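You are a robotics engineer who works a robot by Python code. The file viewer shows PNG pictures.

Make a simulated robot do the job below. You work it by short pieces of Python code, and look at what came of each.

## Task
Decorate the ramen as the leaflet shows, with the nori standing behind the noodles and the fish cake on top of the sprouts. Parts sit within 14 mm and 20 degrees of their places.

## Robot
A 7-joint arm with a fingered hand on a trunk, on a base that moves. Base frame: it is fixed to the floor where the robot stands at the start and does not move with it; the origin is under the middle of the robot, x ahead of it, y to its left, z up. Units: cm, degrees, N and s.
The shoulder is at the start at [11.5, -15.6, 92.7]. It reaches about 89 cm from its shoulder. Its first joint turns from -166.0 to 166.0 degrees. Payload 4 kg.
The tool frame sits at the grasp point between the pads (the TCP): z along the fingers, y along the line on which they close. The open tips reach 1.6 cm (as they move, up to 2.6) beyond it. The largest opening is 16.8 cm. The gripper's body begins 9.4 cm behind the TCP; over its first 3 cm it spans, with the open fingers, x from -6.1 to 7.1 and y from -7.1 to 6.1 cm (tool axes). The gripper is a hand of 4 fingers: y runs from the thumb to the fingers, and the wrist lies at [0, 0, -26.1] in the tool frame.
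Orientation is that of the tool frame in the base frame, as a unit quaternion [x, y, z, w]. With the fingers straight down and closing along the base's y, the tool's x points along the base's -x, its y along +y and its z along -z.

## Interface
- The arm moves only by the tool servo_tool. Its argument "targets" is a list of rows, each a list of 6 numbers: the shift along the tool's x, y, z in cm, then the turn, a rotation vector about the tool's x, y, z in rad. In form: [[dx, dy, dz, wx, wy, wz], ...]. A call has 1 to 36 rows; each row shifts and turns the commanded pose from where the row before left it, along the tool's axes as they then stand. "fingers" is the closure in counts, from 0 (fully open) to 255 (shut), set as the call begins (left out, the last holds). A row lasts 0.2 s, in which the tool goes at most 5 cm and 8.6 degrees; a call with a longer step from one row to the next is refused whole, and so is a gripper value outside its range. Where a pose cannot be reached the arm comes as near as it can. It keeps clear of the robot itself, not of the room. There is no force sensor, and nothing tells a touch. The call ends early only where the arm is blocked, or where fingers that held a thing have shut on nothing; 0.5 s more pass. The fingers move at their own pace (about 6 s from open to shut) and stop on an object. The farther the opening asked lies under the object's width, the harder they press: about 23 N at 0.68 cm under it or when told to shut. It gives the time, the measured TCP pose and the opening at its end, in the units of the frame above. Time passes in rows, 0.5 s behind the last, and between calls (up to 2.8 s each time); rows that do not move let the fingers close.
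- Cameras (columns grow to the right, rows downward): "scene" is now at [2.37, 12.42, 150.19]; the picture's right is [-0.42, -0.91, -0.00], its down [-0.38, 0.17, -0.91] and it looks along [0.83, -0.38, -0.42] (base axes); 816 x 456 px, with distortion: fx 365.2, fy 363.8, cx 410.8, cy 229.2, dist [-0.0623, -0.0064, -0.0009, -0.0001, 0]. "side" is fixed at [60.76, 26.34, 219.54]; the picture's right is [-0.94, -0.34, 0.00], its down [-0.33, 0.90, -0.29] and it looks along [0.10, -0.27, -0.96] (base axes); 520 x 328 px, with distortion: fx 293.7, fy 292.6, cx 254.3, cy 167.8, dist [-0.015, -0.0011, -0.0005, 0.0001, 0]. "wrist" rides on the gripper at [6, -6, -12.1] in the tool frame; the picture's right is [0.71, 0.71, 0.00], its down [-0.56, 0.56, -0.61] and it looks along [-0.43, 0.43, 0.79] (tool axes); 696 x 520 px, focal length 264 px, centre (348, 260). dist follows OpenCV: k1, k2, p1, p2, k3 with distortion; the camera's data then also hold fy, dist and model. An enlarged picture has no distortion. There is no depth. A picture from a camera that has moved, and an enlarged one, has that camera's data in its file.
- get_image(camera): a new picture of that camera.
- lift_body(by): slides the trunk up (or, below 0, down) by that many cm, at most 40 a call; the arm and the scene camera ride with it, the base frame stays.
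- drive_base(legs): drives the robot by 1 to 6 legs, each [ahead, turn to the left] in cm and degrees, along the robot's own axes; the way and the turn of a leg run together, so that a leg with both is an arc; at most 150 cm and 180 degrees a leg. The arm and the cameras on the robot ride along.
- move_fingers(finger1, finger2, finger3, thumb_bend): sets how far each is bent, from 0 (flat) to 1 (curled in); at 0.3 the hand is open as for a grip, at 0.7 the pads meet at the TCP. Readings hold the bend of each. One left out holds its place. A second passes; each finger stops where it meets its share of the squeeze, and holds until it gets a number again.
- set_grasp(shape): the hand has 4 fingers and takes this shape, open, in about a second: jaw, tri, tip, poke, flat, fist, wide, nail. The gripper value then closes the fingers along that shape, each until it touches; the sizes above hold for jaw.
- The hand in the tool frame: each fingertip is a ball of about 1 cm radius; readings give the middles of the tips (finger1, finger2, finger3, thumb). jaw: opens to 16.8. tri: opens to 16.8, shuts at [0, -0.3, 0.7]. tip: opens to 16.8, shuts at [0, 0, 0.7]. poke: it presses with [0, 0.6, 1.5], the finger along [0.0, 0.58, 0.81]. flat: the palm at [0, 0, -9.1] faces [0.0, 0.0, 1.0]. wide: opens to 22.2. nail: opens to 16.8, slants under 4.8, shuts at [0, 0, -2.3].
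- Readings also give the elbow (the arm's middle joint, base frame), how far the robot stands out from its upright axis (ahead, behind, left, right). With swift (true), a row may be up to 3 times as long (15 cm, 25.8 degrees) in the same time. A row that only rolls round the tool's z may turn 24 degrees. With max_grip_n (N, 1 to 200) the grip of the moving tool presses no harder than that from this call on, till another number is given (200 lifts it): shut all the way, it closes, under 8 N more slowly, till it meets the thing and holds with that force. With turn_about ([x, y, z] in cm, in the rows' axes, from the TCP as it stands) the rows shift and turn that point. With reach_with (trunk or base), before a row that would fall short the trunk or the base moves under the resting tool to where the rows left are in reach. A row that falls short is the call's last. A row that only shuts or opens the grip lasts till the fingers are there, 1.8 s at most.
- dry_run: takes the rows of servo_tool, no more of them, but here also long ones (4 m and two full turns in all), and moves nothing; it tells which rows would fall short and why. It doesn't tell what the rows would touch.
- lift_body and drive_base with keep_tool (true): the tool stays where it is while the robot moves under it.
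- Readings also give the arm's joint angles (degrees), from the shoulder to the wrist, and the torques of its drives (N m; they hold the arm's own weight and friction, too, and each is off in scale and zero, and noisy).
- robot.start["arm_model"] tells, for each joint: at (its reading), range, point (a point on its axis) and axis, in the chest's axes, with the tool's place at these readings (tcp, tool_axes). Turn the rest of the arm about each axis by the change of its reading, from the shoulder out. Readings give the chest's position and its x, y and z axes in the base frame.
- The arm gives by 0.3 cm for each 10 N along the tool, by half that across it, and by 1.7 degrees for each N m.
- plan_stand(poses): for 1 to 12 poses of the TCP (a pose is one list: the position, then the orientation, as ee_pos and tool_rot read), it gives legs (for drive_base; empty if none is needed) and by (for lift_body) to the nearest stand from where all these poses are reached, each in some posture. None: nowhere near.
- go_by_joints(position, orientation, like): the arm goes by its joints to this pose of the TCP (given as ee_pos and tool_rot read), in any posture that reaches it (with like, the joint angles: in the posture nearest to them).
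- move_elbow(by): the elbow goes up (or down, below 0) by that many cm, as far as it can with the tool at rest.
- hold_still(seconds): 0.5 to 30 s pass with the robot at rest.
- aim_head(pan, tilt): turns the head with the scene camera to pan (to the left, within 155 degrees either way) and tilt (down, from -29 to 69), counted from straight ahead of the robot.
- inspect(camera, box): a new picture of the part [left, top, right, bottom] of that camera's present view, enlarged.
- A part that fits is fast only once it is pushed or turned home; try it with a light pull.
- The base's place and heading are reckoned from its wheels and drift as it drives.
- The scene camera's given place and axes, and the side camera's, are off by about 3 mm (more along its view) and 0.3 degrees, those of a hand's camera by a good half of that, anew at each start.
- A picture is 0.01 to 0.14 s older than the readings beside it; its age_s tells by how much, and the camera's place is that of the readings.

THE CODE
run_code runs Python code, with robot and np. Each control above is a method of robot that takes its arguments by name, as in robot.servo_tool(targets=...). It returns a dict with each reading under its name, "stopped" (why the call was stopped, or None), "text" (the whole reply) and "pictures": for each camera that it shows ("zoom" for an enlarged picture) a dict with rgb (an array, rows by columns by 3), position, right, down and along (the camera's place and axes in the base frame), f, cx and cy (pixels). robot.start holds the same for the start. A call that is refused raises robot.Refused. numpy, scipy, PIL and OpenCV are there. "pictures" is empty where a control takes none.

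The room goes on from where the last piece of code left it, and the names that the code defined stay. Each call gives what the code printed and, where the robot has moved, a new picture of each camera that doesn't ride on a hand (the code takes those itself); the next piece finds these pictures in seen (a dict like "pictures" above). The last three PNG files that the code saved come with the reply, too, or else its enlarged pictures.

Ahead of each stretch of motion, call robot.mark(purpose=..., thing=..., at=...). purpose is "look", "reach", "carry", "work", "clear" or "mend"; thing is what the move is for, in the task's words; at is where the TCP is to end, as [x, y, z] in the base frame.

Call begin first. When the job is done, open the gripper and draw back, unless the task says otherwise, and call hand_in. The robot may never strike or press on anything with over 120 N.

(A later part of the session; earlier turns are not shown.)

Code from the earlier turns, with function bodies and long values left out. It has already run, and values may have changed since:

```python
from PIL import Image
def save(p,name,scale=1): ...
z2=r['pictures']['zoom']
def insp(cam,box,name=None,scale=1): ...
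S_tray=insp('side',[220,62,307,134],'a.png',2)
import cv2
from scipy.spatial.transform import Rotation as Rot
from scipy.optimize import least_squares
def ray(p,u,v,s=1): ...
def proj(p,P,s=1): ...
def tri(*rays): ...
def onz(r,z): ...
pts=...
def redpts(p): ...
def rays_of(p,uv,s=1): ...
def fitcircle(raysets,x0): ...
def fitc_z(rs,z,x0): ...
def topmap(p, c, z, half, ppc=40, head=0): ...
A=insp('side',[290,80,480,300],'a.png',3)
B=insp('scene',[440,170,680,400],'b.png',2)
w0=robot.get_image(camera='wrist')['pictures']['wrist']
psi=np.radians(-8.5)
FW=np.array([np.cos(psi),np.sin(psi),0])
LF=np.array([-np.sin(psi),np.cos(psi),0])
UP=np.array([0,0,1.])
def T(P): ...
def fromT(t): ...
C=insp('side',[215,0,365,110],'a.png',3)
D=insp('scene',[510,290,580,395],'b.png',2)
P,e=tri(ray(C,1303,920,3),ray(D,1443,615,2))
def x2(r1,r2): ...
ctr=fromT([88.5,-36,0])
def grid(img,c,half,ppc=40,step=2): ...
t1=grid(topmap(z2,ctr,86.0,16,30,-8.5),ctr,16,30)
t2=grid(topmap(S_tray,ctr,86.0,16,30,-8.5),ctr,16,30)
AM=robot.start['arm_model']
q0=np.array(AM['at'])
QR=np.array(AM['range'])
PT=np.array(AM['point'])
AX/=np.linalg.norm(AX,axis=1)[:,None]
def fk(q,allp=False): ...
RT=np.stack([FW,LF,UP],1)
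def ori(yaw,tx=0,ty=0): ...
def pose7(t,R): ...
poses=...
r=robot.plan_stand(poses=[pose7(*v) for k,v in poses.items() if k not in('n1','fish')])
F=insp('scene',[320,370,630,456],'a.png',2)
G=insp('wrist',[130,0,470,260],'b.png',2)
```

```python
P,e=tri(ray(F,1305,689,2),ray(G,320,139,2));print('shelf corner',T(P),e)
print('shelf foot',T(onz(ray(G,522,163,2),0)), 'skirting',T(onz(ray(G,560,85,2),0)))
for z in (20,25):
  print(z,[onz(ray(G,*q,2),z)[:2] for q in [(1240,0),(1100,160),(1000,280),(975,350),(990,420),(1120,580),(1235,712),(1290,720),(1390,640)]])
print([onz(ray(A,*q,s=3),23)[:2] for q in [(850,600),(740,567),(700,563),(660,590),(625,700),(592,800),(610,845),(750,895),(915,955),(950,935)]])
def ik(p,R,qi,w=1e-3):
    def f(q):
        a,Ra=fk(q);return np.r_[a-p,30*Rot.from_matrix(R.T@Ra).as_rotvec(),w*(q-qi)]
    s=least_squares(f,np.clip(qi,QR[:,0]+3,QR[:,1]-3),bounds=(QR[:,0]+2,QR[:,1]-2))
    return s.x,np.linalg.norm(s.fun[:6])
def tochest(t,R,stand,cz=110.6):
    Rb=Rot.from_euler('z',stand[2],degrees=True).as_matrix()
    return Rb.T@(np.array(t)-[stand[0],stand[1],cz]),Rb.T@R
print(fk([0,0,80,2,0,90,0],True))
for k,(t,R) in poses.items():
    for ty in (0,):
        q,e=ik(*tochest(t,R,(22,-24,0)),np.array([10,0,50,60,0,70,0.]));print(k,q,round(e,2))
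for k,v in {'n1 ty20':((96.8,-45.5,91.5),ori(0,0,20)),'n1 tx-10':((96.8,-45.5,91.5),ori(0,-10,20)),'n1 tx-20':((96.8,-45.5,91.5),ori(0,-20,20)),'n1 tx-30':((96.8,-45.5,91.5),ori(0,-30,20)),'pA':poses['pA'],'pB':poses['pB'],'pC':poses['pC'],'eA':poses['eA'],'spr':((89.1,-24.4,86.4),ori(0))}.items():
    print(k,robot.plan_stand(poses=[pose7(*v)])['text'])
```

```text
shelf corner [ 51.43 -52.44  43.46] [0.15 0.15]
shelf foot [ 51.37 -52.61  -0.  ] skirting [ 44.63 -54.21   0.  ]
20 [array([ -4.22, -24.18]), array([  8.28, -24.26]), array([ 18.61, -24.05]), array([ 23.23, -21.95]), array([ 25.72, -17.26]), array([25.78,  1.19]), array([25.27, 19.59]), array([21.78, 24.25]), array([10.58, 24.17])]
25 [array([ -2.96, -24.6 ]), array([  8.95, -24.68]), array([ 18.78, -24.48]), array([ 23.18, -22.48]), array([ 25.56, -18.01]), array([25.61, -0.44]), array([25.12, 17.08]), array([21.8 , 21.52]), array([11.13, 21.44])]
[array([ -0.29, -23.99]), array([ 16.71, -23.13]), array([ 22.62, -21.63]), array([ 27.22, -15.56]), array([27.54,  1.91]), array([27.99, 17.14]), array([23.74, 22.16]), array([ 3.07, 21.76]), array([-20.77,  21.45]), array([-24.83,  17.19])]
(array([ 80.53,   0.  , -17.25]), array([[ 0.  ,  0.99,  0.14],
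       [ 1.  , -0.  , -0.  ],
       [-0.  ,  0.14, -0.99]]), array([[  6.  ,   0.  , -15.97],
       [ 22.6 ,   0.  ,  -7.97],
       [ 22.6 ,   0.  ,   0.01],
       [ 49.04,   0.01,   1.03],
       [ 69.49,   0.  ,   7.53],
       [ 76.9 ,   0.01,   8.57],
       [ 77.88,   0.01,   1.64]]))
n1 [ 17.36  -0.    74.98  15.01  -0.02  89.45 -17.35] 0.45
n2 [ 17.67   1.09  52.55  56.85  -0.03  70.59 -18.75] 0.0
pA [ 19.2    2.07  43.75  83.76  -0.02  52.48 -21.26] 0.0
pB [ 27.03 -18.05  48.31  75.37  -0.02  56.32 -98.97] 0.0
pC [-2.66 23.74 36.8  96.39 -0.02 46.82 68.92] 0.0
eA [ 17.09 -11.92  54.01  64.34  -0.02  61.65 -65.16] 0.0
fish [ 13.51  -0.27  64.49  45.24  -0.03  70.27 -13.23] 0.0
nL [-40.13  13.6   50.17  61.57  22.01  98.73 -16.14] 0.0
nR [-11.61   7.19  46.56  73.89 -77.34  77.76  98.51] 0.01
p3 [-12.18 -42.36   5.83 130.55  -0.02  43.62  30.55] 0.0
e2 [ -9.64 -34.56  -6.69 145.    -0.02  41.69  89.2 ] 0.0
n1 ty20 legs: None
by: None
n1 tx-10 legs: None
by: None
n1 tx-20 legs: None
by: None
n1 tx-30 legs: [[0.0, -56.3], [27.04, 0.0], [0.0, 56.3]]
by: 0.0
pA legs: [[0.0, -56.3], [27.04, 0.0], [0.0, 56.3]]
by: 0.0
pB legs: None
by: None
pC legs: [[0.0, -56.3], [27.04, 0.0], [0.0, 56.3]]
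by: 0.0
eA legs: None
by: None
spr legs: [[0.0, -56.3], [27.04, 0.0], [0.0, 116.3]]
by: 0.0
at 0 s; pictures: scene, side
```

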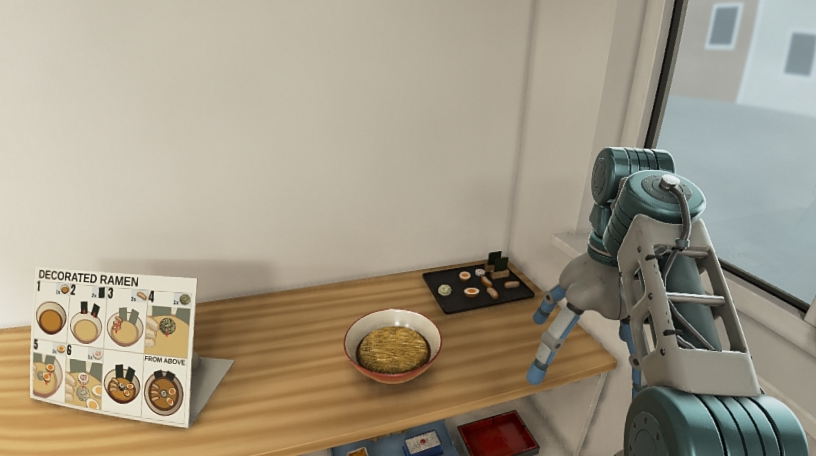

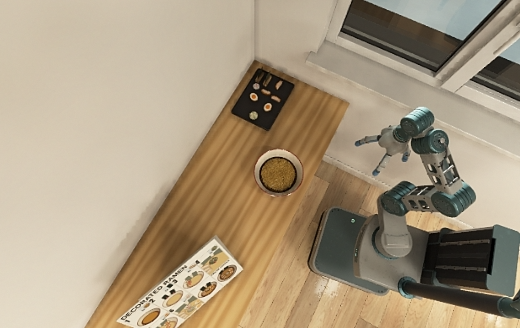

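```python
from scipy.spatial.transform import Slerp
last=robot.start
def cur():
    return T(np.array(last['ee_pos'])), RT.T@Rot.from_quat(last['tool_rot']).as_matrix()
def eul(R):
    R0=np.array([[0,1,0],[1,0,0],[0,0,-1.]]).T
    a=Rot.from_matrix(R0.T@R).as_euler('ZXY',degrees=True); return np.array([-a[0],a[1],-a[2]])
def show(r=None):
    global last
    if r is not None: last=r
    p,R=cur()
    print('t',last['time_s'],'stop',last['stopped'],'| T',p,'ori',eul(R),'gap',last['finger_gap'],last['shape'],'bend',last['bend'])
    print('  q',last['joint angles'],'trunk',last['trunk travel left (down, up)'],'base',last['robot x, y, heading'])
    print('  tips',last['fingertips'],'tq',last['joint torques'])
def plan(wps,v=3.5,w=7.5,blend=3.0,start=None,ease=(1.5,2.5)):
    """wps: (pos,R[,v]) in table axes -> list of poses, one a row"""
    p0,R0=start or cur()
    P=[np.array(p0,float)]+[np.array(x[0],float) for x in wps];Rs=[R0]+[x[1] for x in wps]
    V=[x[2] if len(x)>2 else v for x in wps];n=len(wps)
    sl=Slerp(np.arange(n+1),Rot.from_matrix(np.array(Rs)))
    L=[np.linalg.norm(P[i+1]-P[i]) for i in range(n)]
    s=np.linspace(0,n,n*200+1);pos=np.stack([np.interp(s,np.arange(n+1),[p[k] for p in P]) for k in range(3)],1)
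    bl=blend if hasattr(blend,'__len__') else [blend]*(n-1)
    for i in range(1,n):
        if min(L[i-1],L[i])<1e-3 or bl[i-1]<=0: continue
        a=min(0.5,bl[i-1]/L[i-1]);b=min(0.5,bl[i-1]/L[i]);A_=P[i]+(P[i-1]-P[i])*a;B_=P[i]+(P[i+1]-P[i])*b
        k=(s>=i-a)&(s<=i+b);u=np.where(s[k]<i,0.5*(s[k]-(i-a))/a,0.5+0.5*(s[k]-i)/b)[:,None]
        pos[k]=(1-u)**2*A_+2*u*(1-u)*P[i]+u**2*B_
    rr=sl(s);dp=np.linalg.norm(np.diff(pos,axis=0),axis=1);da=np.degrees((rr[:-1].inv()*rr[1:]).magnitude())
    vv=np.array(V)[np.minimum(s[:-1].astype(int),n-1)]
    c=np.r_[0,np.cumsum(np.maximum(dp/vv,da/w)+1e-9)];C_=c[-1]
    e0,e1=ease
    sp_=np.minimum(1,np.minimum(np.sqrt((c+0.02)/(e0/2+0.02)),np.sqrt((C_-c+0.02)/(e1/2+0.02))))
    tt=np.r_[0,np.cumsum(np.diff(c)/(0.5*(sp_[1:]+sp_[:-1])))];N=max(1,int(np.ceil(tt[-1])))
    ss=np.interp(np.linspace(0,tt[-1],N+1),tt,s);ss[-1]=n
    return [(np.array([np.interp(x,s,pos[:,k]) for k in range(3)]),sl(x).as_matrix()) for x in ss]
def rows_of(ps):
    return [list(map(float,np.r_[a[1].T@(b[0]-a[0]),Rot.from_matrix(a[1].T@b[1]).as_rotvec()])) for a,b in zip(ps[:-1],ps[1:])]
cmd=None
def move(wps,dry=False,pad=0,pre=0,v=3.5,w=7.5,blend=3.0,ease=(1.5,2.5),**kw):
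    global cmd
    ps=plan(wps,v,w,blend,cmd,ease);rows=[[0.]*6]*pre+rows_of(ps)+[[0.]*6]*pad
    print(len(rows),'rows')
    if dry:
        print(robot.dry_run(targets=rows[:36])['text']);return ps
    assert len(rows)<=36
    r=robot.servo_tool(targets=rows,**kw);show(r)
    cmd=ps[-1] if not r['stopped'] else None
    print('  err',cur()[0]-ps[-1][0])
    return r
ps=move([((57,-24,112),ori(0,0,0))],dry=True)
def simdrive(legs,s):
    s=np.array(s,float);out=[]
    corners=np.array([(20.8,16),(20.8,-16),(-18.5,16),(-18.5,-16)])
    for d,a in legs:
        for i in range(50):
            h=np.radians(s[2]+a/100);s+=[d/50*np.cos(h),d/50*np.sin(h),a/50]
            h=np.radians(s[2]);c=s[:2]+corners@np.array([[np.cos(h),np.sin(h)],[-np.sin(h),np.cos(h)]])
            out.append((51.4-c[:,0].max()-7,c[:,1].min()-7+54.2))
    return s,np.min(out,0)
print(simdrive([[0,-80],[13.3,0],[14.5,62]],[0.07,-0.33,8.6]))
print(simdrive([[0,-80],[13.3,0],[14.5,62],[6.8,9.4]],[0.07,-0.33,8.6]))
for ty in (15,20,25):
  for zz in (91.5,94.8):
    print(ty,zz,ik(*tochest((96.8-(zz-91.5)*0.07,-45.5,zz),ori(0,-4,ty),(21.5,-22.3,0)),np.array([10,0,50,60,0,70,0.])))
print(ik(*tochest((96.1,-40.1,86.3),ori(0),(21.5,-22.3,0)),np.array([10,0,50,60,0,70,0.])))
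for yaw,t in ((20,(74.3,2,95)),(-20,(74.3,-5.6,95))):
  for tx in (20,30):
    for j1 in (20,-10,-40,-70):
      q,e=ik(*tochest(t,ori(yaw,tx,20),(21.5,-22.3,0)),np.array([j1,-30-j1,50,60,0,70,0.]));print(yaw,tx,q,round(e,2))
```

```text
15 rows
would fall short: row 14, 15 (row 14: joint 6 at its end (1 is at the shoulder); short by 0.5 cm and 2.0 degrees; the last pose is in reach with the trunk moved by 5.0 cm; with reach_with the robot looks for a place from which the rows are in reach)
fingertips at the last pose, as now bent (base frame): [[54.2, -23.0, 111.3], [62.0, -33.5, 111.3], [51.5, -41.4, 111.3], [43.6, -30.8, 111.3]]
(array([ 14.82, -21.88,  -9.4 ]), array([6.44, 2.52]))
(array([ 21.59, -22.44,  -0.  ]), array([2.01, 2.52]))
15 91.5 (array([ 11.18,  -2.14,  67.28,  32.16,  42.33,  68.75, -49.7 ]), np.float64(0.16867139007384416))
15 94.8 (array([ 10.85,  -1.85,  62.53,  34.71,  44.74,  69.93, -52.45]), np.float64(0.664822959756187))
20 91.5 (array([  8.85,  -2.12,  67.75,  33.  ,  49.3 ,  64.13, -53.55]), np.float64(0.2627842327617793))
20 94.8 (array([  8.49,  -1.81,  63.13,  35.27,  51.84,  65.24, -56.58]), np.float64(0.7391691249100508))
25 91.5 (array([  6.63,  -2.02,  68.82,  33.08,  55.09,  59.59, -56.32]), np.float64(0.3460111343613883))
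25 94.8 (array([  6.27,  -1.71,  64.33,  35.04,  57.71,  60.66, -59.59]), np.float64(0.7809886144646504))
(array([ 14.53,   0.03,  68.8 ,  37.05,  -0.03,  74.15, -14.54]), np.float64(0.0005100798654739065))
20 20 [-36.13  -7.18  49.52  67.19  78.05  78.83 -55.9 ] 1.14
20 20 [-36.14  -7.15  49.52  67.19  78.05  78.83 -55.91] 1.14
20 20 [-36.16  -7.13  49.53  67.18  78.06  78.82 -55.92] 1.14
20 20 [-36.18  -7.11  49.53  67.18  78.06  78.82 -55.93] 1.14
20 30 [-32.96  -9.93  49.57  71.21  73.3   81.8  -54.15] 4.58
20 30 [-32.97  -9.92  49.57  71.21  73.3   81.79 -54.15] 4.58
20 30 [-32.97  -9.91  49.57  71.21  73.3   81.79 -54.15] 4.58
20 30 [-32.98  -9.91  49.57  71.21  73.31  81.79 -54.16] 4.58
-20 20 [ -6.28 -20.4   38.8   80.28   2.24  88.92  40.87] 0.0
-20 20 [-15.99  -9.54  37.95  82.05  16.19  87.91  25.91] 0.0
-20 20 [-24.4   -0.12  39.24  80.57  29.85  87.88  11.38] 0.0
-20 20 [-27.01   2.55  40.36  79.09  36.23  88.16   4.93] 0.0
-20 30 [ 10.63 -43.27  56.55  53.16  33.57 107.46  11.91] 0.0
-20 30 [-18.81  -3.77  47.12  70.16  25.28  98.92  10.94] 0.0
-20 30 [-24.1    5.48  46.05  71.52  10.74  98.08  22.09] 0.0
-20 30 [-27.2   11.49  46.11  71.28  -1.32  98.15  31.67] 0.0
at 0 s; pictures: scene, side
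```

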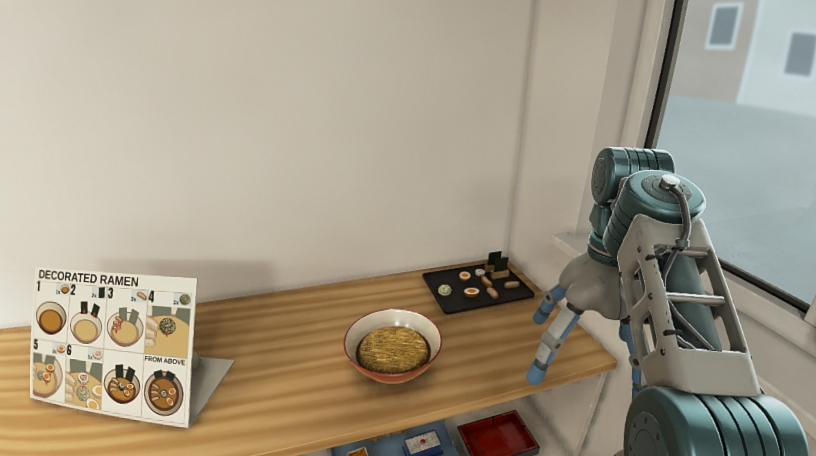

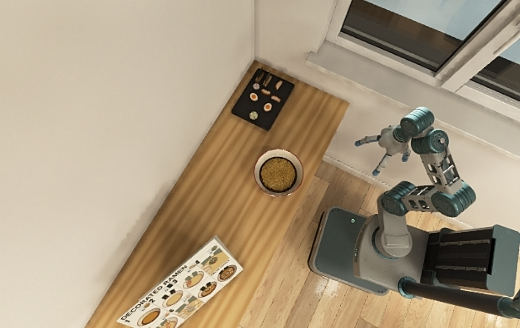

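```python
def mark(purpose,thing,t): robot.mark(purpose=purpose,thing=thing,at=[round(float(x),1) for x in fromT(t)])
mark('reach','nori',(92.3,-45.5,91.5))
r=robot.lift_body(by=9.8,keep_tool=True);show(r)
cmd=None
ps=move([((58,-24,108),ori(0,0,0))],dry=True)
```

```text
t 2.0 stop None | T [ 31.79 -22.76 112.69] ori [98.5  0.  -0. ] gap 16.78 jaw bend [0.3, 0.3, 0.3, 0.3]
  q [72.0, -37.9, -26.0, 116.3, -0.2, 89.7, -123.9] trunk [-58.9, 0.1] base [0.02, -0.34, 0.1]
  tips [[9.33, -0.01, 0.65], [-0.09, 9.35, 0.75], [-9.29, 0.02, 0.6], [0.02, -9.28, 0.63]] tq [-0.39, -0.25, -2.17, -6.89, -0.01, 0.0, -0.07]
15 rows
every row is in reach
fingertips at the last pose, as now bent (base frame): [[55.2, -23.0, 107.4], [63.0, -33.6, 107.4], [52.4, -41.4, 107.4], [44.6, -30.9, 107.4]]
at 2 s; pictures: scene, side
```

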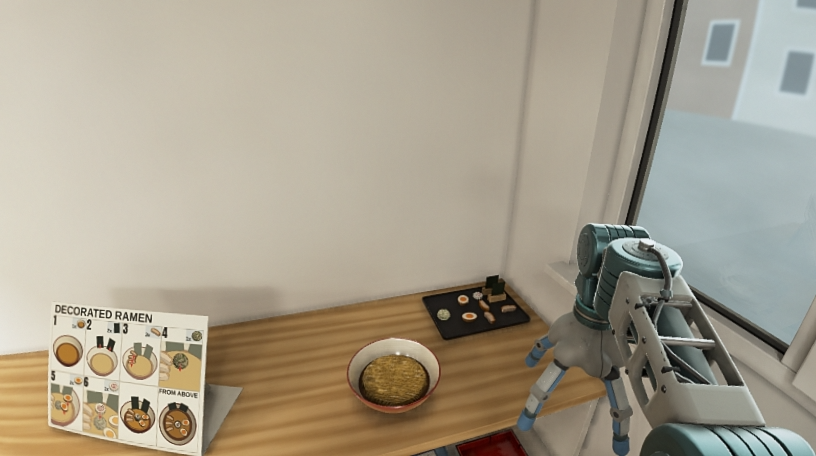

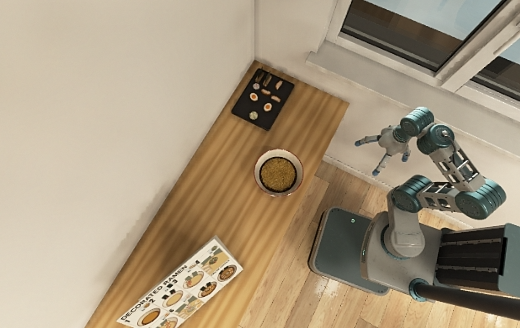

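```python
r=robot.set_grasp(shape='tip');show(r)
r=move([((58,-24,108),ori(0,0,0))],fingers=215,max_grip_n=8)
def wrist(name='w.png',s=2):
    p=robot.get_image(camera='wrist')['pictures']['wrist'];save(p,name,s);return p
w1=wrist()
```

```text
t 3.0 stop None | T [ 31.8  -22.76 112.73] ori [98.5  0.  -0. ] gap 16.78 tip bend [0.06, 0.3, 0.06, 0.3]
  q [71.9, -37.9, -26.0, 116.2, -0.2, 89.8, -123.9] trunk [-58.9, 0.1] base [0.02, -0.34, 0.1]
  tips [[12.23, 0.0, -1.09], [-0.09, 9.35, 0.75], [-12.21, 0.0, -1.09], [0.02, -9.28, 0.63]] tq [-0.16, -0.35, -2.08, -6.58, -0.01, -0.11, -0.07]
15 rows
t 6.5 stop None | T [ 57.91 -24.01 108.01] ori [-0.1  -0.24 -0.1 ] gap 2.56 tip bend [0.05, 0.64, 0.05, 0.64]
  q [40.1, -8.1, 19.8, 76.5, -1.6, 83.6, -21.9] trunk [-58.9, 0.1] base [0.02, -0.34, 0.1]
  tips [[12.49, 0.05, -1.35], [-0.02, 2.3, 0.66], [-12.4, 0.01, -1.32], [-0.01, -2.24, 0.64]] tq [-0.29, -0.35, -11.06, -6.41, -0.1, -0.1, -0.05]
  err [-0.09 -0.01  0.01]
at 6 s; pictures: scene, side, w.png
```

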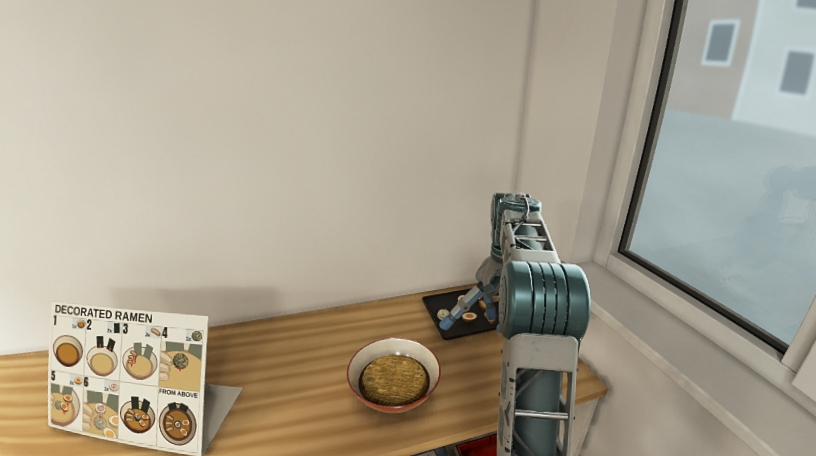

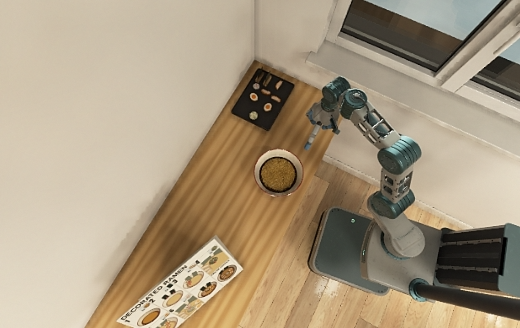

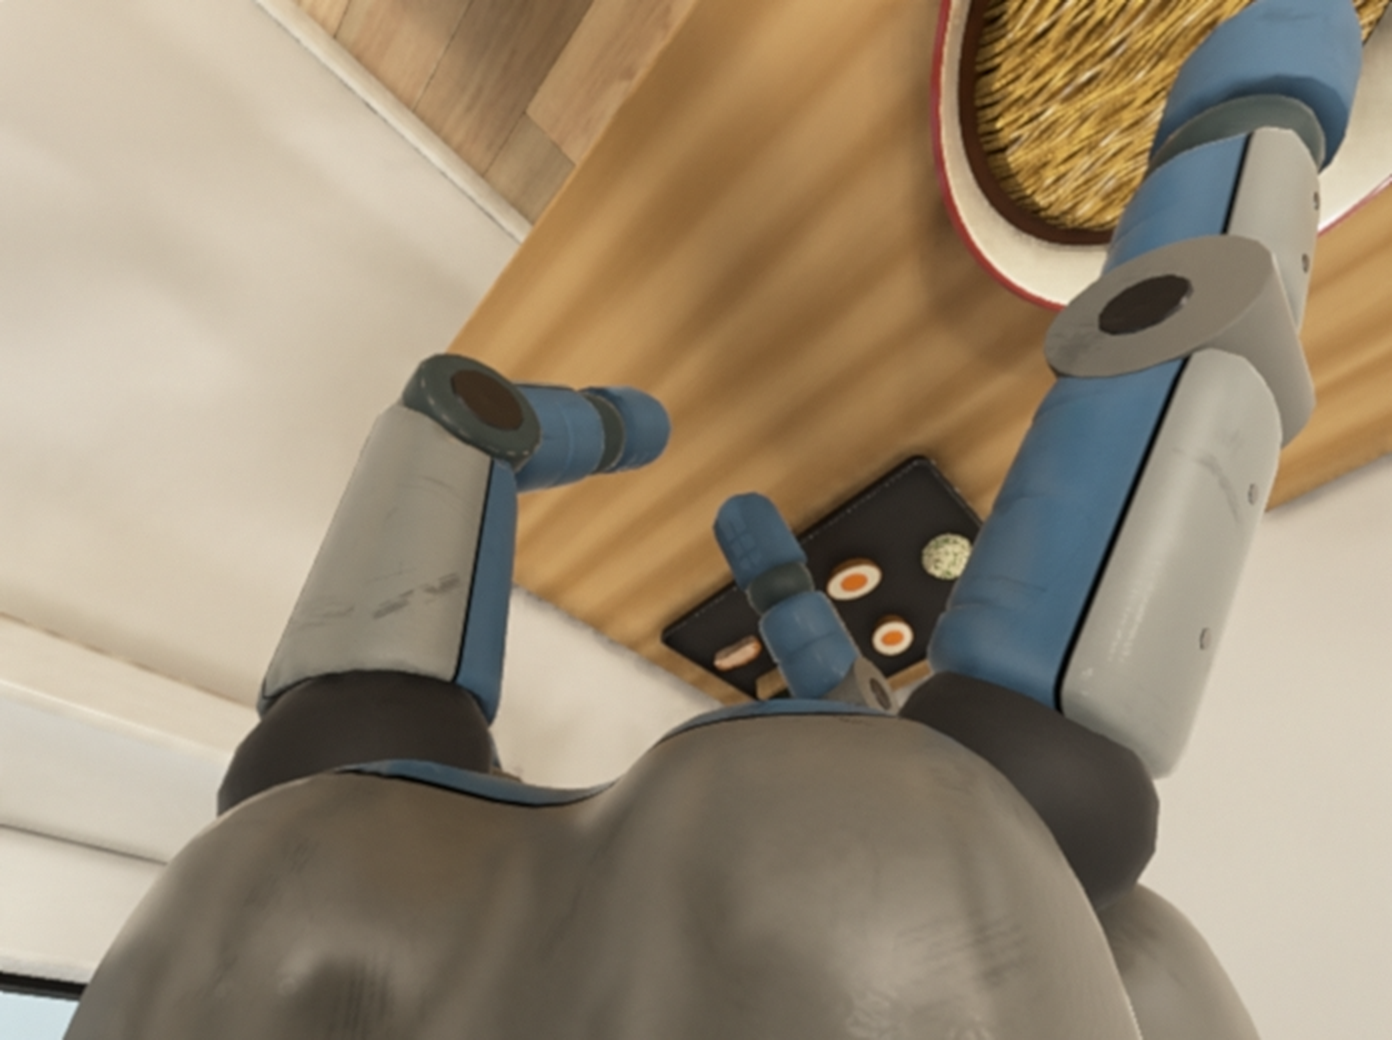

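```python
A1=insp('side',[295,180,445,310])
r=robot.drive_base(legs=[[0,-80],[13.3,0],[14.5,62]],keep_tool=True);show(r);print(r['text'])
cmd=None
A2=insp('side',[275,140,435,280],'a.png',3)
w2=wrist()
```

```text
2.48 times; it has an f, cx and cy of its own (327, 520, 3)
t 30.0 stop None | T [ 58.51 -23.65 107.99] ori [ 0.06  0.01 -0.16] gap 2.57 tip bend [0.05, 0.64, 0.05, 0.64]
  q [23.8, -52.5, -15.9, 118.5, -0.6, 77.2, 19.4] trunk [-59.1, -0.1] base [11.78, -23.83, -18.5]
  tips [[12.49, 0.05, -1.35], [-0.02, 2.3, 0.66], [-12.4, 0.01, -1.32], [-0.01, -2.24, 0.64]] tq [0.01, -0.12, -4.22, -6.53, -0.1, 0.01, -0.03]
time_s: 30.0
ee_pos: [54.37, -32.04, 107.99]
tool_rot: [0.757, 0.653, 0.001, -0.001]
finger_gap: 2.57
shape: tip
bend: [0.05, 0.64, 0.05, 0.64]
fingertips: [[12.49, 0.05, -1.35], [-0.02, 2.3, 0.66], [-12.4, 0.01, -1.32], [-0.01, -2.24, 0.64]]
joint angles: [23.8, -52.5, -15.9, 118.5, -0.6, 77.2, 19.4]
joint torques: [0.01, -0.12, -4.22, -6.53, -0.1, 0.01, -0.03]
elbow: [25.92, -37.29, 137.15]
trunk travel left (down, up): [-59.1, -0.1]
robot x, y, heading: [11.78, -23.83, -18.5]
stands out: [50.4, 25.5, 26.7, 26.7]
chest position: [11.82, -23.56, 110.69]
chest axes: [[0.9489, -0.3156, -0.0001], [0.3156, 0.9489, 0.0001], [0.0, -0.0001, 1.0]]
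head pan, tilt: [-24.8, 24.6]
2.31 times; it has an f, cx and cy of its own (327, 520, 3)
at 30 s; pictures: scene, side, a.png, w.png
```

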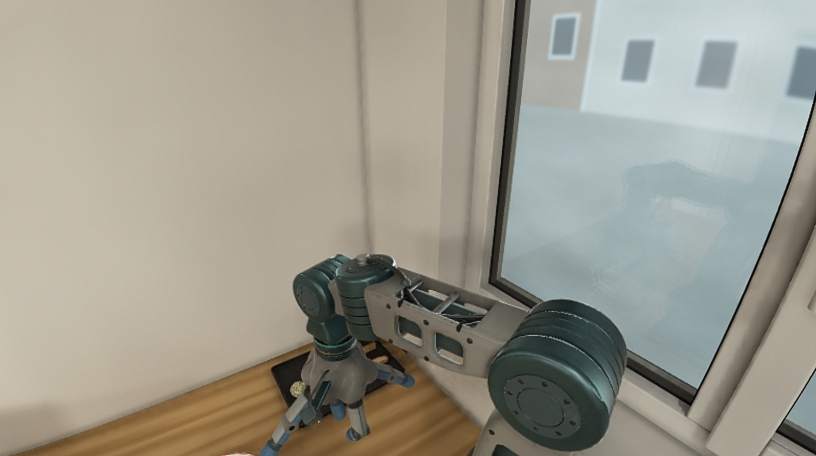

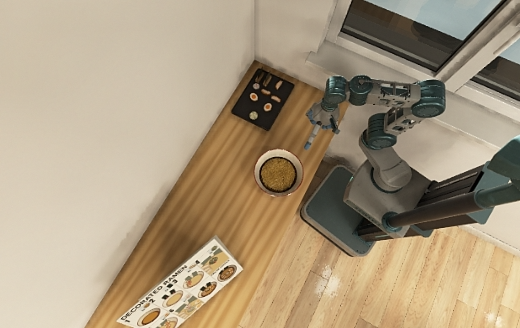

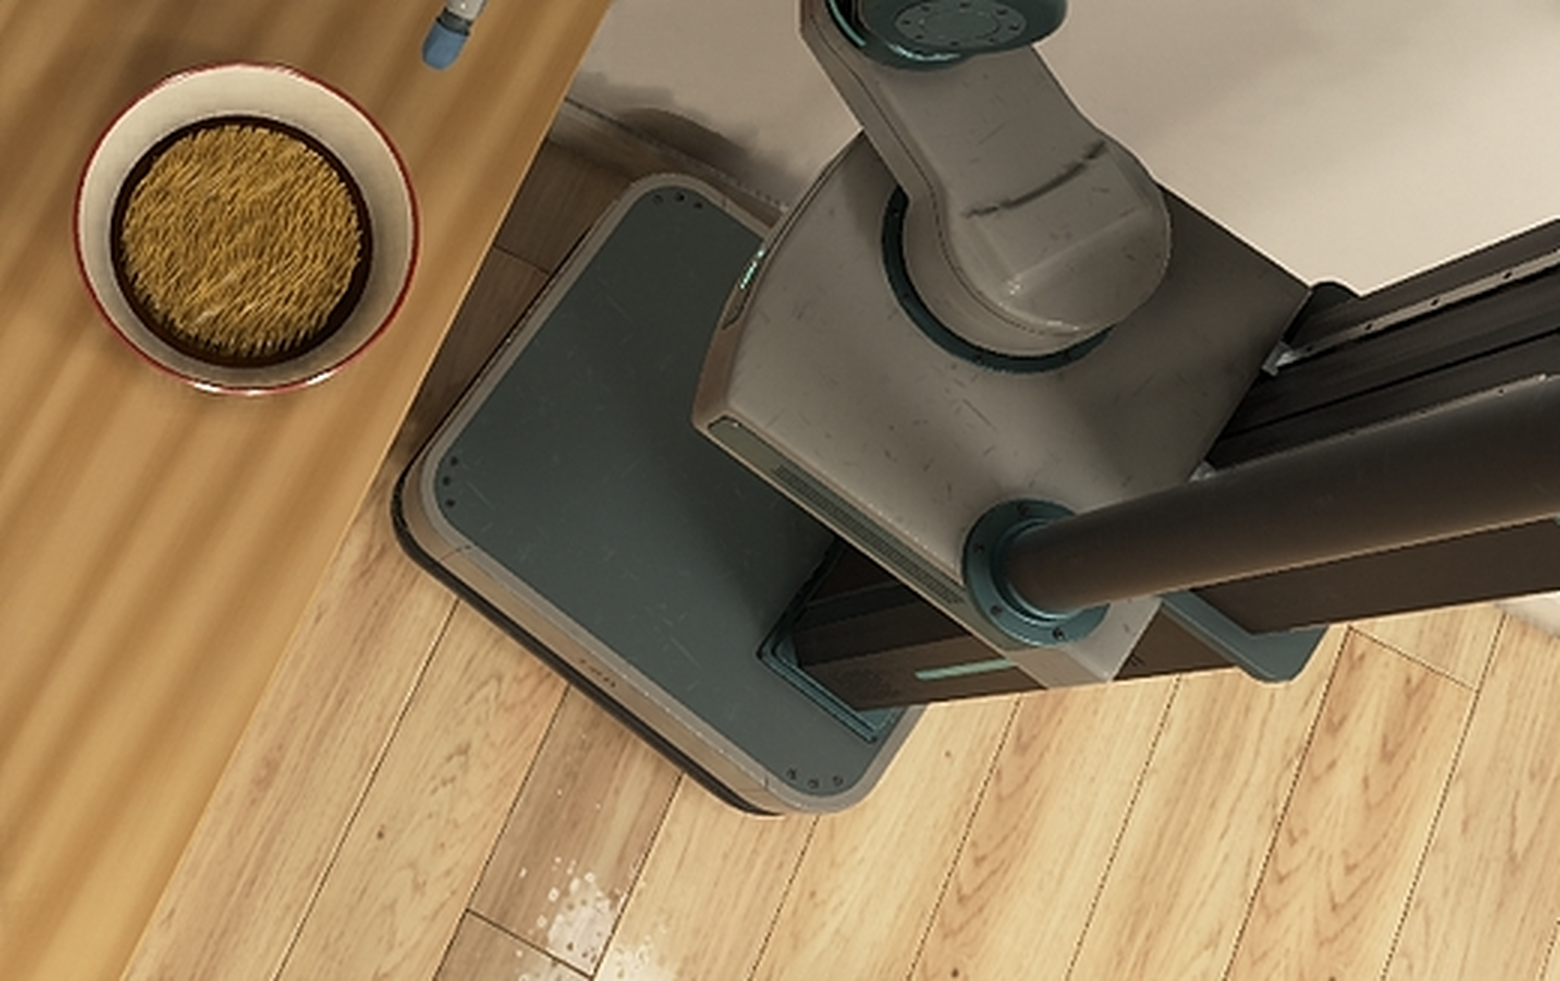

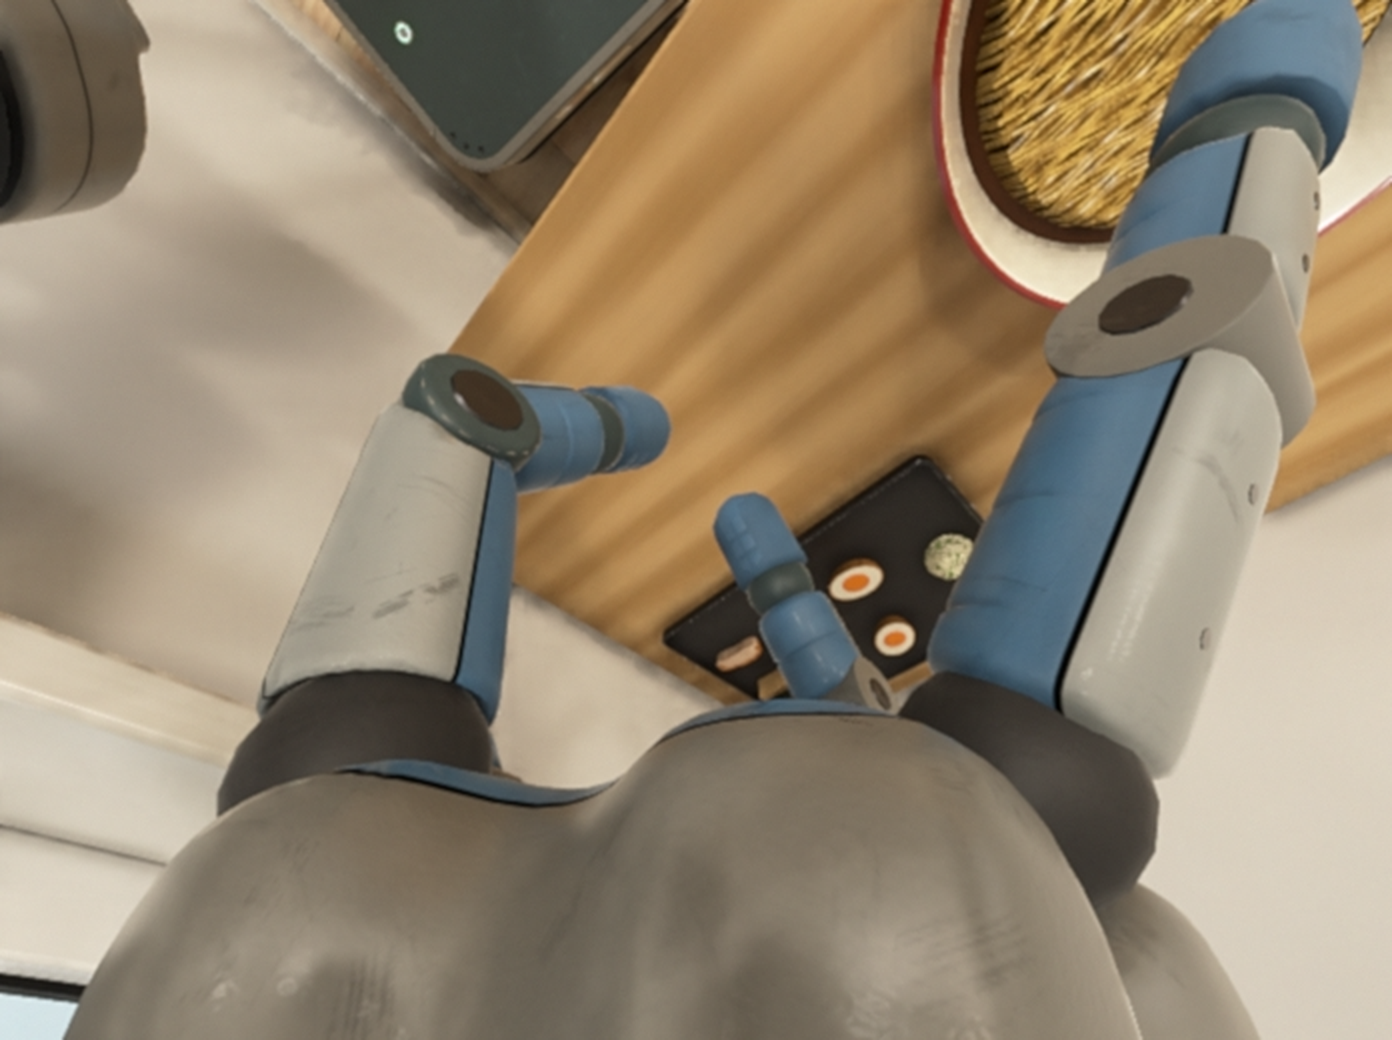

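```python
bt=T(np.array([11.82,-23.56,0]))-[0.6,0.36,0];print(bt,-18.4+8.5)
h=np.radians(-9.9);Rb=np.array([[np.cos(h),np.sin(h)],[-np.sin(h),np.cos(h)]])
for nm,q,z in [('screwFR',(681,198),25.1),('screwFL',(446,481),25.1),('screwRL',(814,783),25.1),('bump',(391,510),8),('bump',(400,480),8),('bump',(500,335),8),('bump',(585,232),8),('bumpL',(560,678),8),('bumpL',(740,808),8),('top R',(730,195),23),('top F',(520,320),23)]:
    P=T(onz(ray(A2,*q,3),z));print(nm,P,Rb@(P[:2]-bt[:2]))
print('skirt',T(onz(ray(A2,560,135,3),0)),T(onz(ray(A2,1510,615,3),0)))
G2=insp('wrist',[140,0,340,150],'b.png',2)
```

```text
[ 14.57 -21.91   0.  ] -9.899999999999999
screwFR [ 31.28 -45.12  25.1 ] [ 20.45 -19.98]
screwFL [39.65 -8.35 25.1 ] [22.37 17.68]
screwRL [-2.02  0.59 25.1 ] [-20.22  19.32]
bump [41.9  -6.71  8.  ] [24.31 19.68]
bump [42.45 -9.97  8.  ] [25.41 16.56]
bump [ 39.87 -28.97   8.  ] [26.14 -2.6 ]
bump [ 36.66 -43.68   8.  ] [ 25.5  -17.65]
bumpL [19.41  0.38  8.  ] [ 0.93 22.8 ]
bumpL [-1.6   3.31  8.  ] [-20.27  22.07]
top R [ 26.8  -48.64  23.  ] [ 16.64 -24.22]
top F [ 39.94 -26.76  23.  ] [25.82 -0.41]
skirt [ 43.17 -55.76   0.  ] [-67.77 -55.05   0.  ]
3.47 times; it has an f, cx and cy of its own (520, 696, 3)
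at 30 s; pictures: b.png
```

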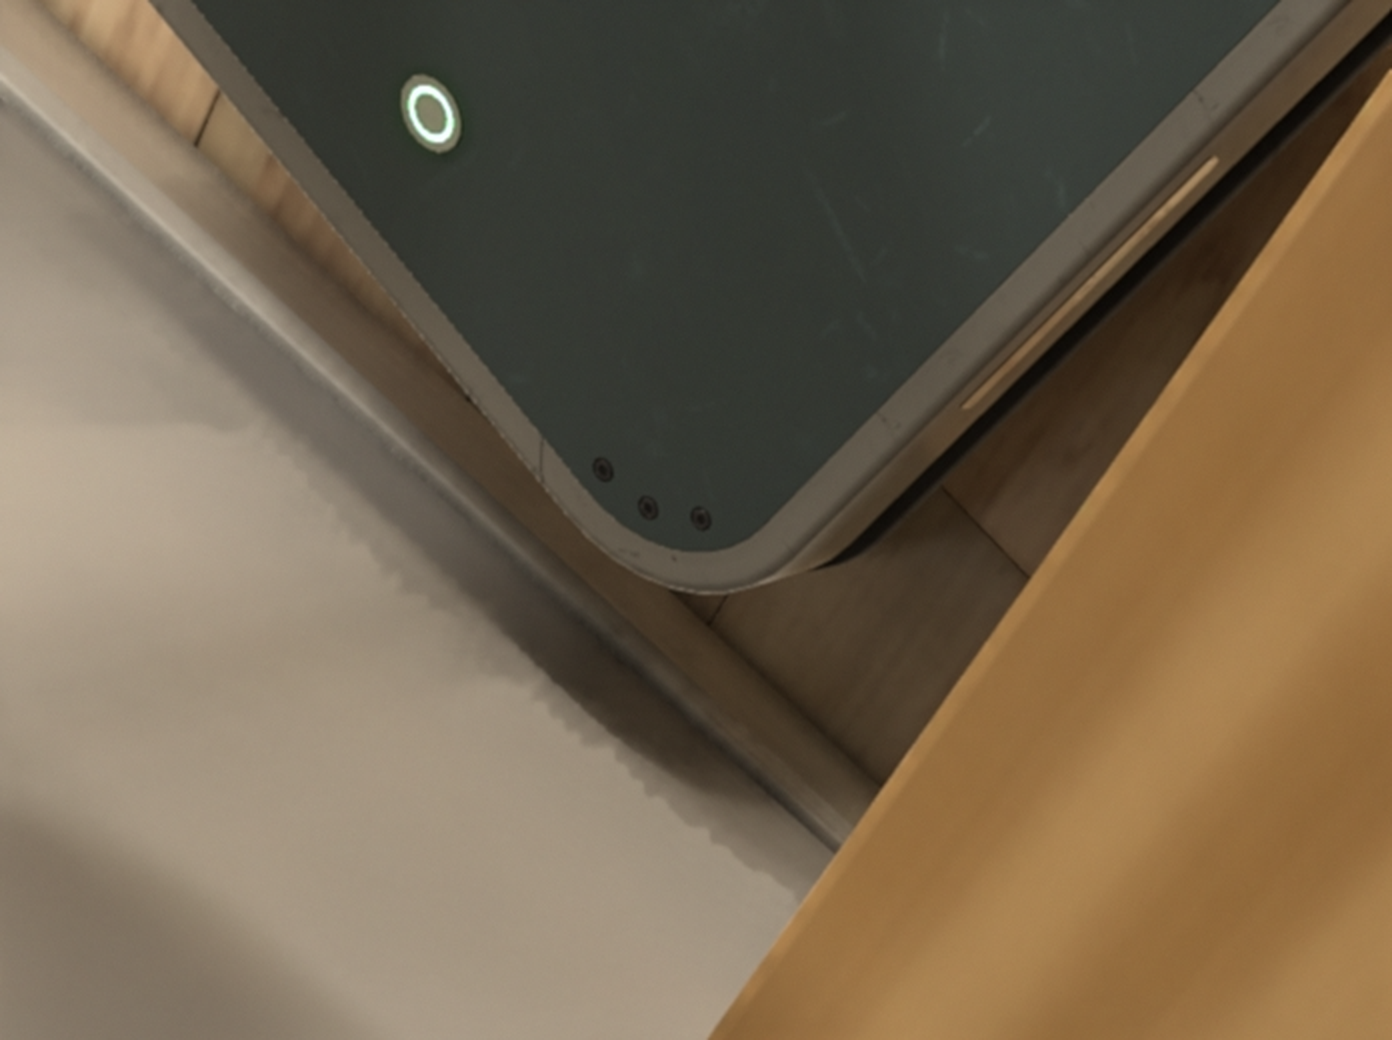

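```python
r=robot.drive_base(legs=[[8.6,9.9]]);show(r)
r=robot.aim_head(pan=-10,tilt=50);show(r);print(r['chest position'],r['chest axes'])
cmd=None
w3=wrist()
```

```text
t 31.6 stop None | T [ 66.83 -16.99 108.04] ori [ 9.8  0.  -0. ] gap 2.57 tip bend [0.05, 0.64, 0.05, 0.64]
  q [23.8, -52.6, -15.9, 118.6, -0.6, 77.2, 19.3] trunk [-59.1, -0.1] base [20.1, -25.49, -8.5]
  tips [[12.49, 0.05, -1.35], [-0.02, 2.3, 0.66], [-12.4, 0.01, -1.32], [-0.01, -2.24, 0.64]] tq [-0.21, -0.36, -4.05, -6.5, -0.07, -0.05, -0.07]
t 33.0 stop None | T [ 66.8  -16.96 108.04] ori [ 9.96 -0.   -0.16] gap 2.57 tip bend [0.05, 0.64, 0.05, 0.64]
  q [23.8, -52.5, -15.9, 118.6, -0.6, 77.2, 19.3] trunk [-59.1, -0.1] base [20.09, -25.49, -8.5]
  tips [[12.49, 0.05, -1.35], [-0.02, 2.3, 0.66], [-12.4, 0.01, -1.32], [-0.01, -2.24, 0.64]] tq [-0.15, -0.42, -4.14, -6.54, -0.01, -0.05, -0.07]
[20.14, -25.55, 110.66] [[0.9888, -0.1489, 0.0], [0.1489, 0.9888, 0.0], [0.0, 0.0, 1.0]]
at 33 s; pictures: scene, side, w.png
```

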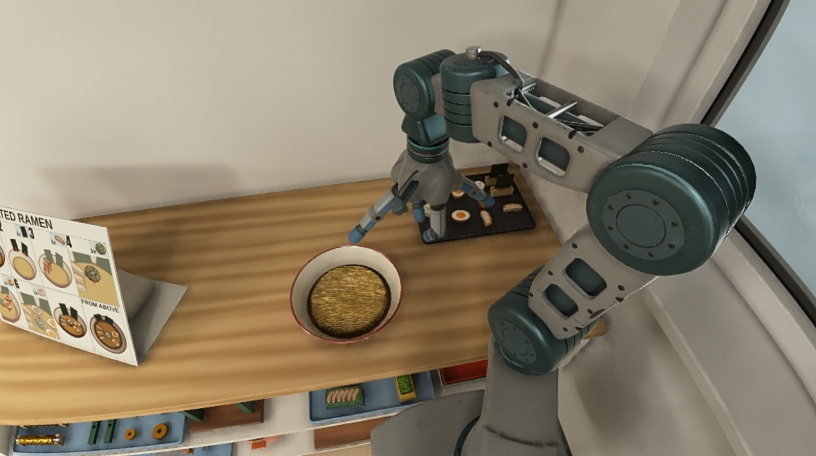

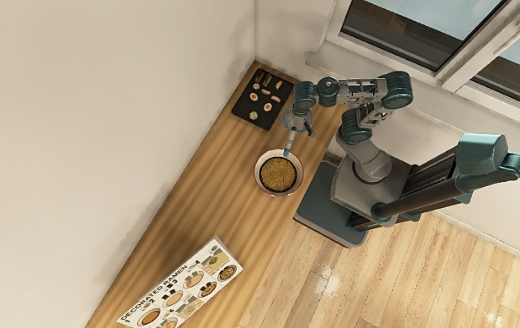

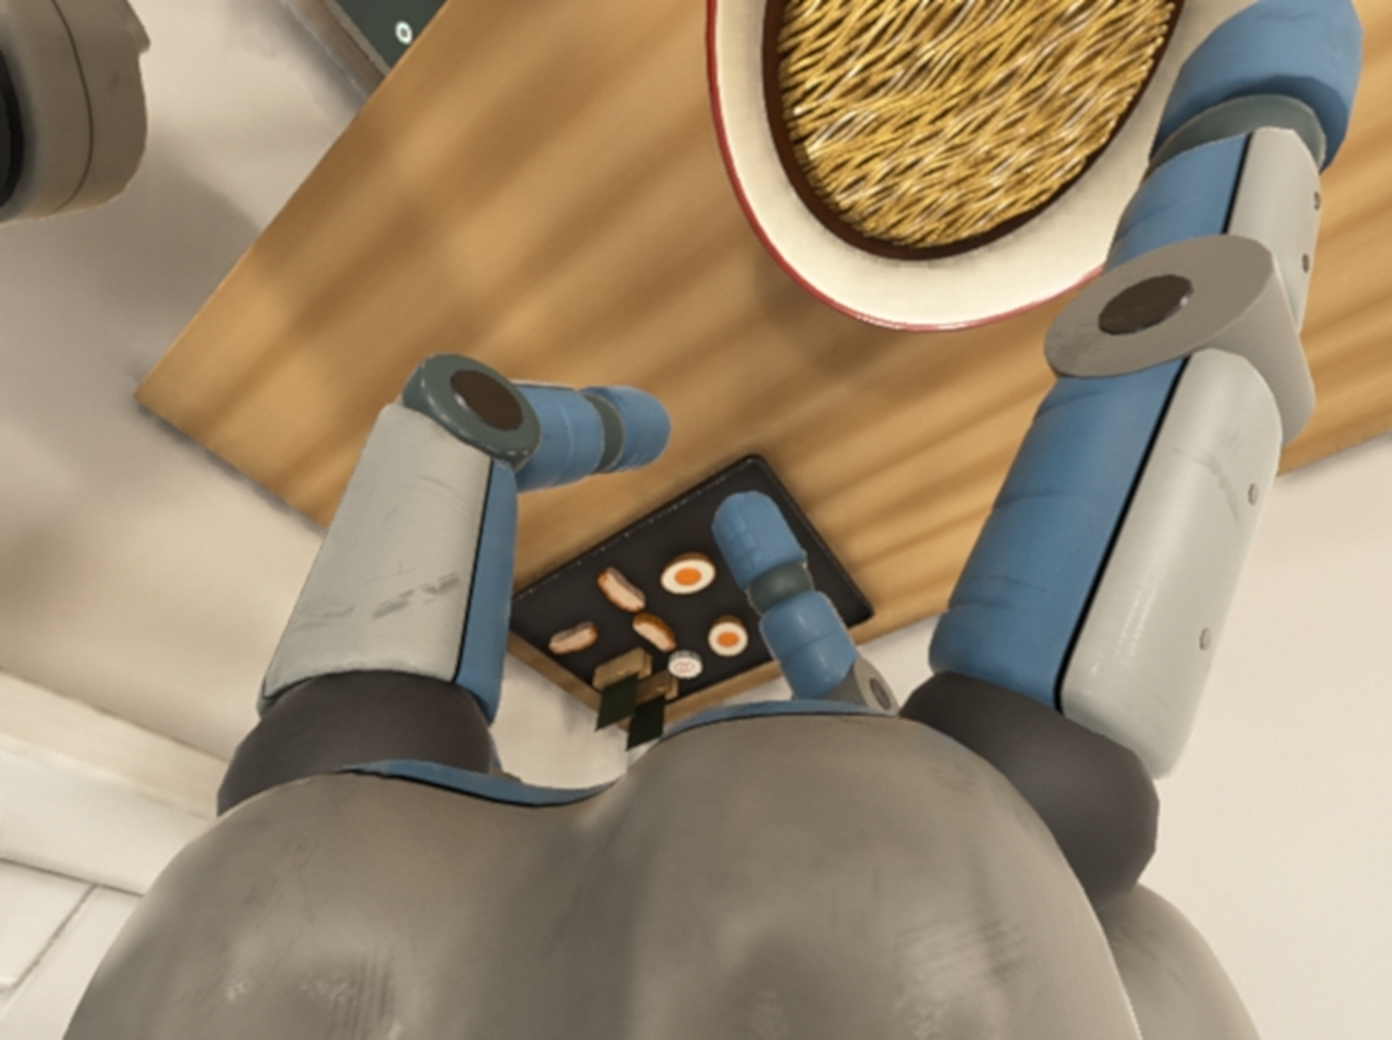

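```python
Zt=insp('scene',[410,155,546,250],'a.png',2)
Zb=insp('scene',[280,235,415,350],'b.png',2)
Wt=insp('wrist',[255,255,405,380],'c.png',2)
print({k:v for k,v in Zt.items() if k!='rgb'});print({k:v for k,v in Wt.items() if k!='rgb'});print({k:v for k,v in w3.items() if k!='rgb'})
```

```text
4.70 times; it has an f, cx and cy of its own (453, 816, 3)
3.85 times; it has an f, cx and cy of its own (453, 816, 3)
4.16 times; it has an f, cx and cy of its own (520, 696, 3)
{'position': array([ 23.96, -10.99, 156.38]), 'right': array([-0.32, -0.95,  0.  ]), 'down': array([-0.73,  0.24, -0.64]), 'along': array([ 0.61, -0.2 , -0.77]), 'f': 1715.1, 'cx': 88.8, 'cy': 353.5, 'age_s': 0.028}
{'position': array([ 57.55, -20.72, 120.15]), 'right': array([0.69, 0.72, 0.  ]), 'down': array([ 0.57, -0.55,  0.61]), 'along': array([ 0.44, -0.42, -0.79]), 'f': 1099.2, 'cx': 422.9, 'cy': 20.8, 'age_s': 0.045}
{'position': array([ 57.55, -20.72, 120.15]), 'right': array([0.69, 0.72, 0.  ]), 'down': array([ 0.57, -0.55,  0.61]), 'along': array([ 0.44, -0.42, -0.79]), 'f': 264.2, 'cx': 348.0, 'cy': 260.0, 'age_s': 0.045}
at 33 s; pictures: a.png, b.png, c.png
```

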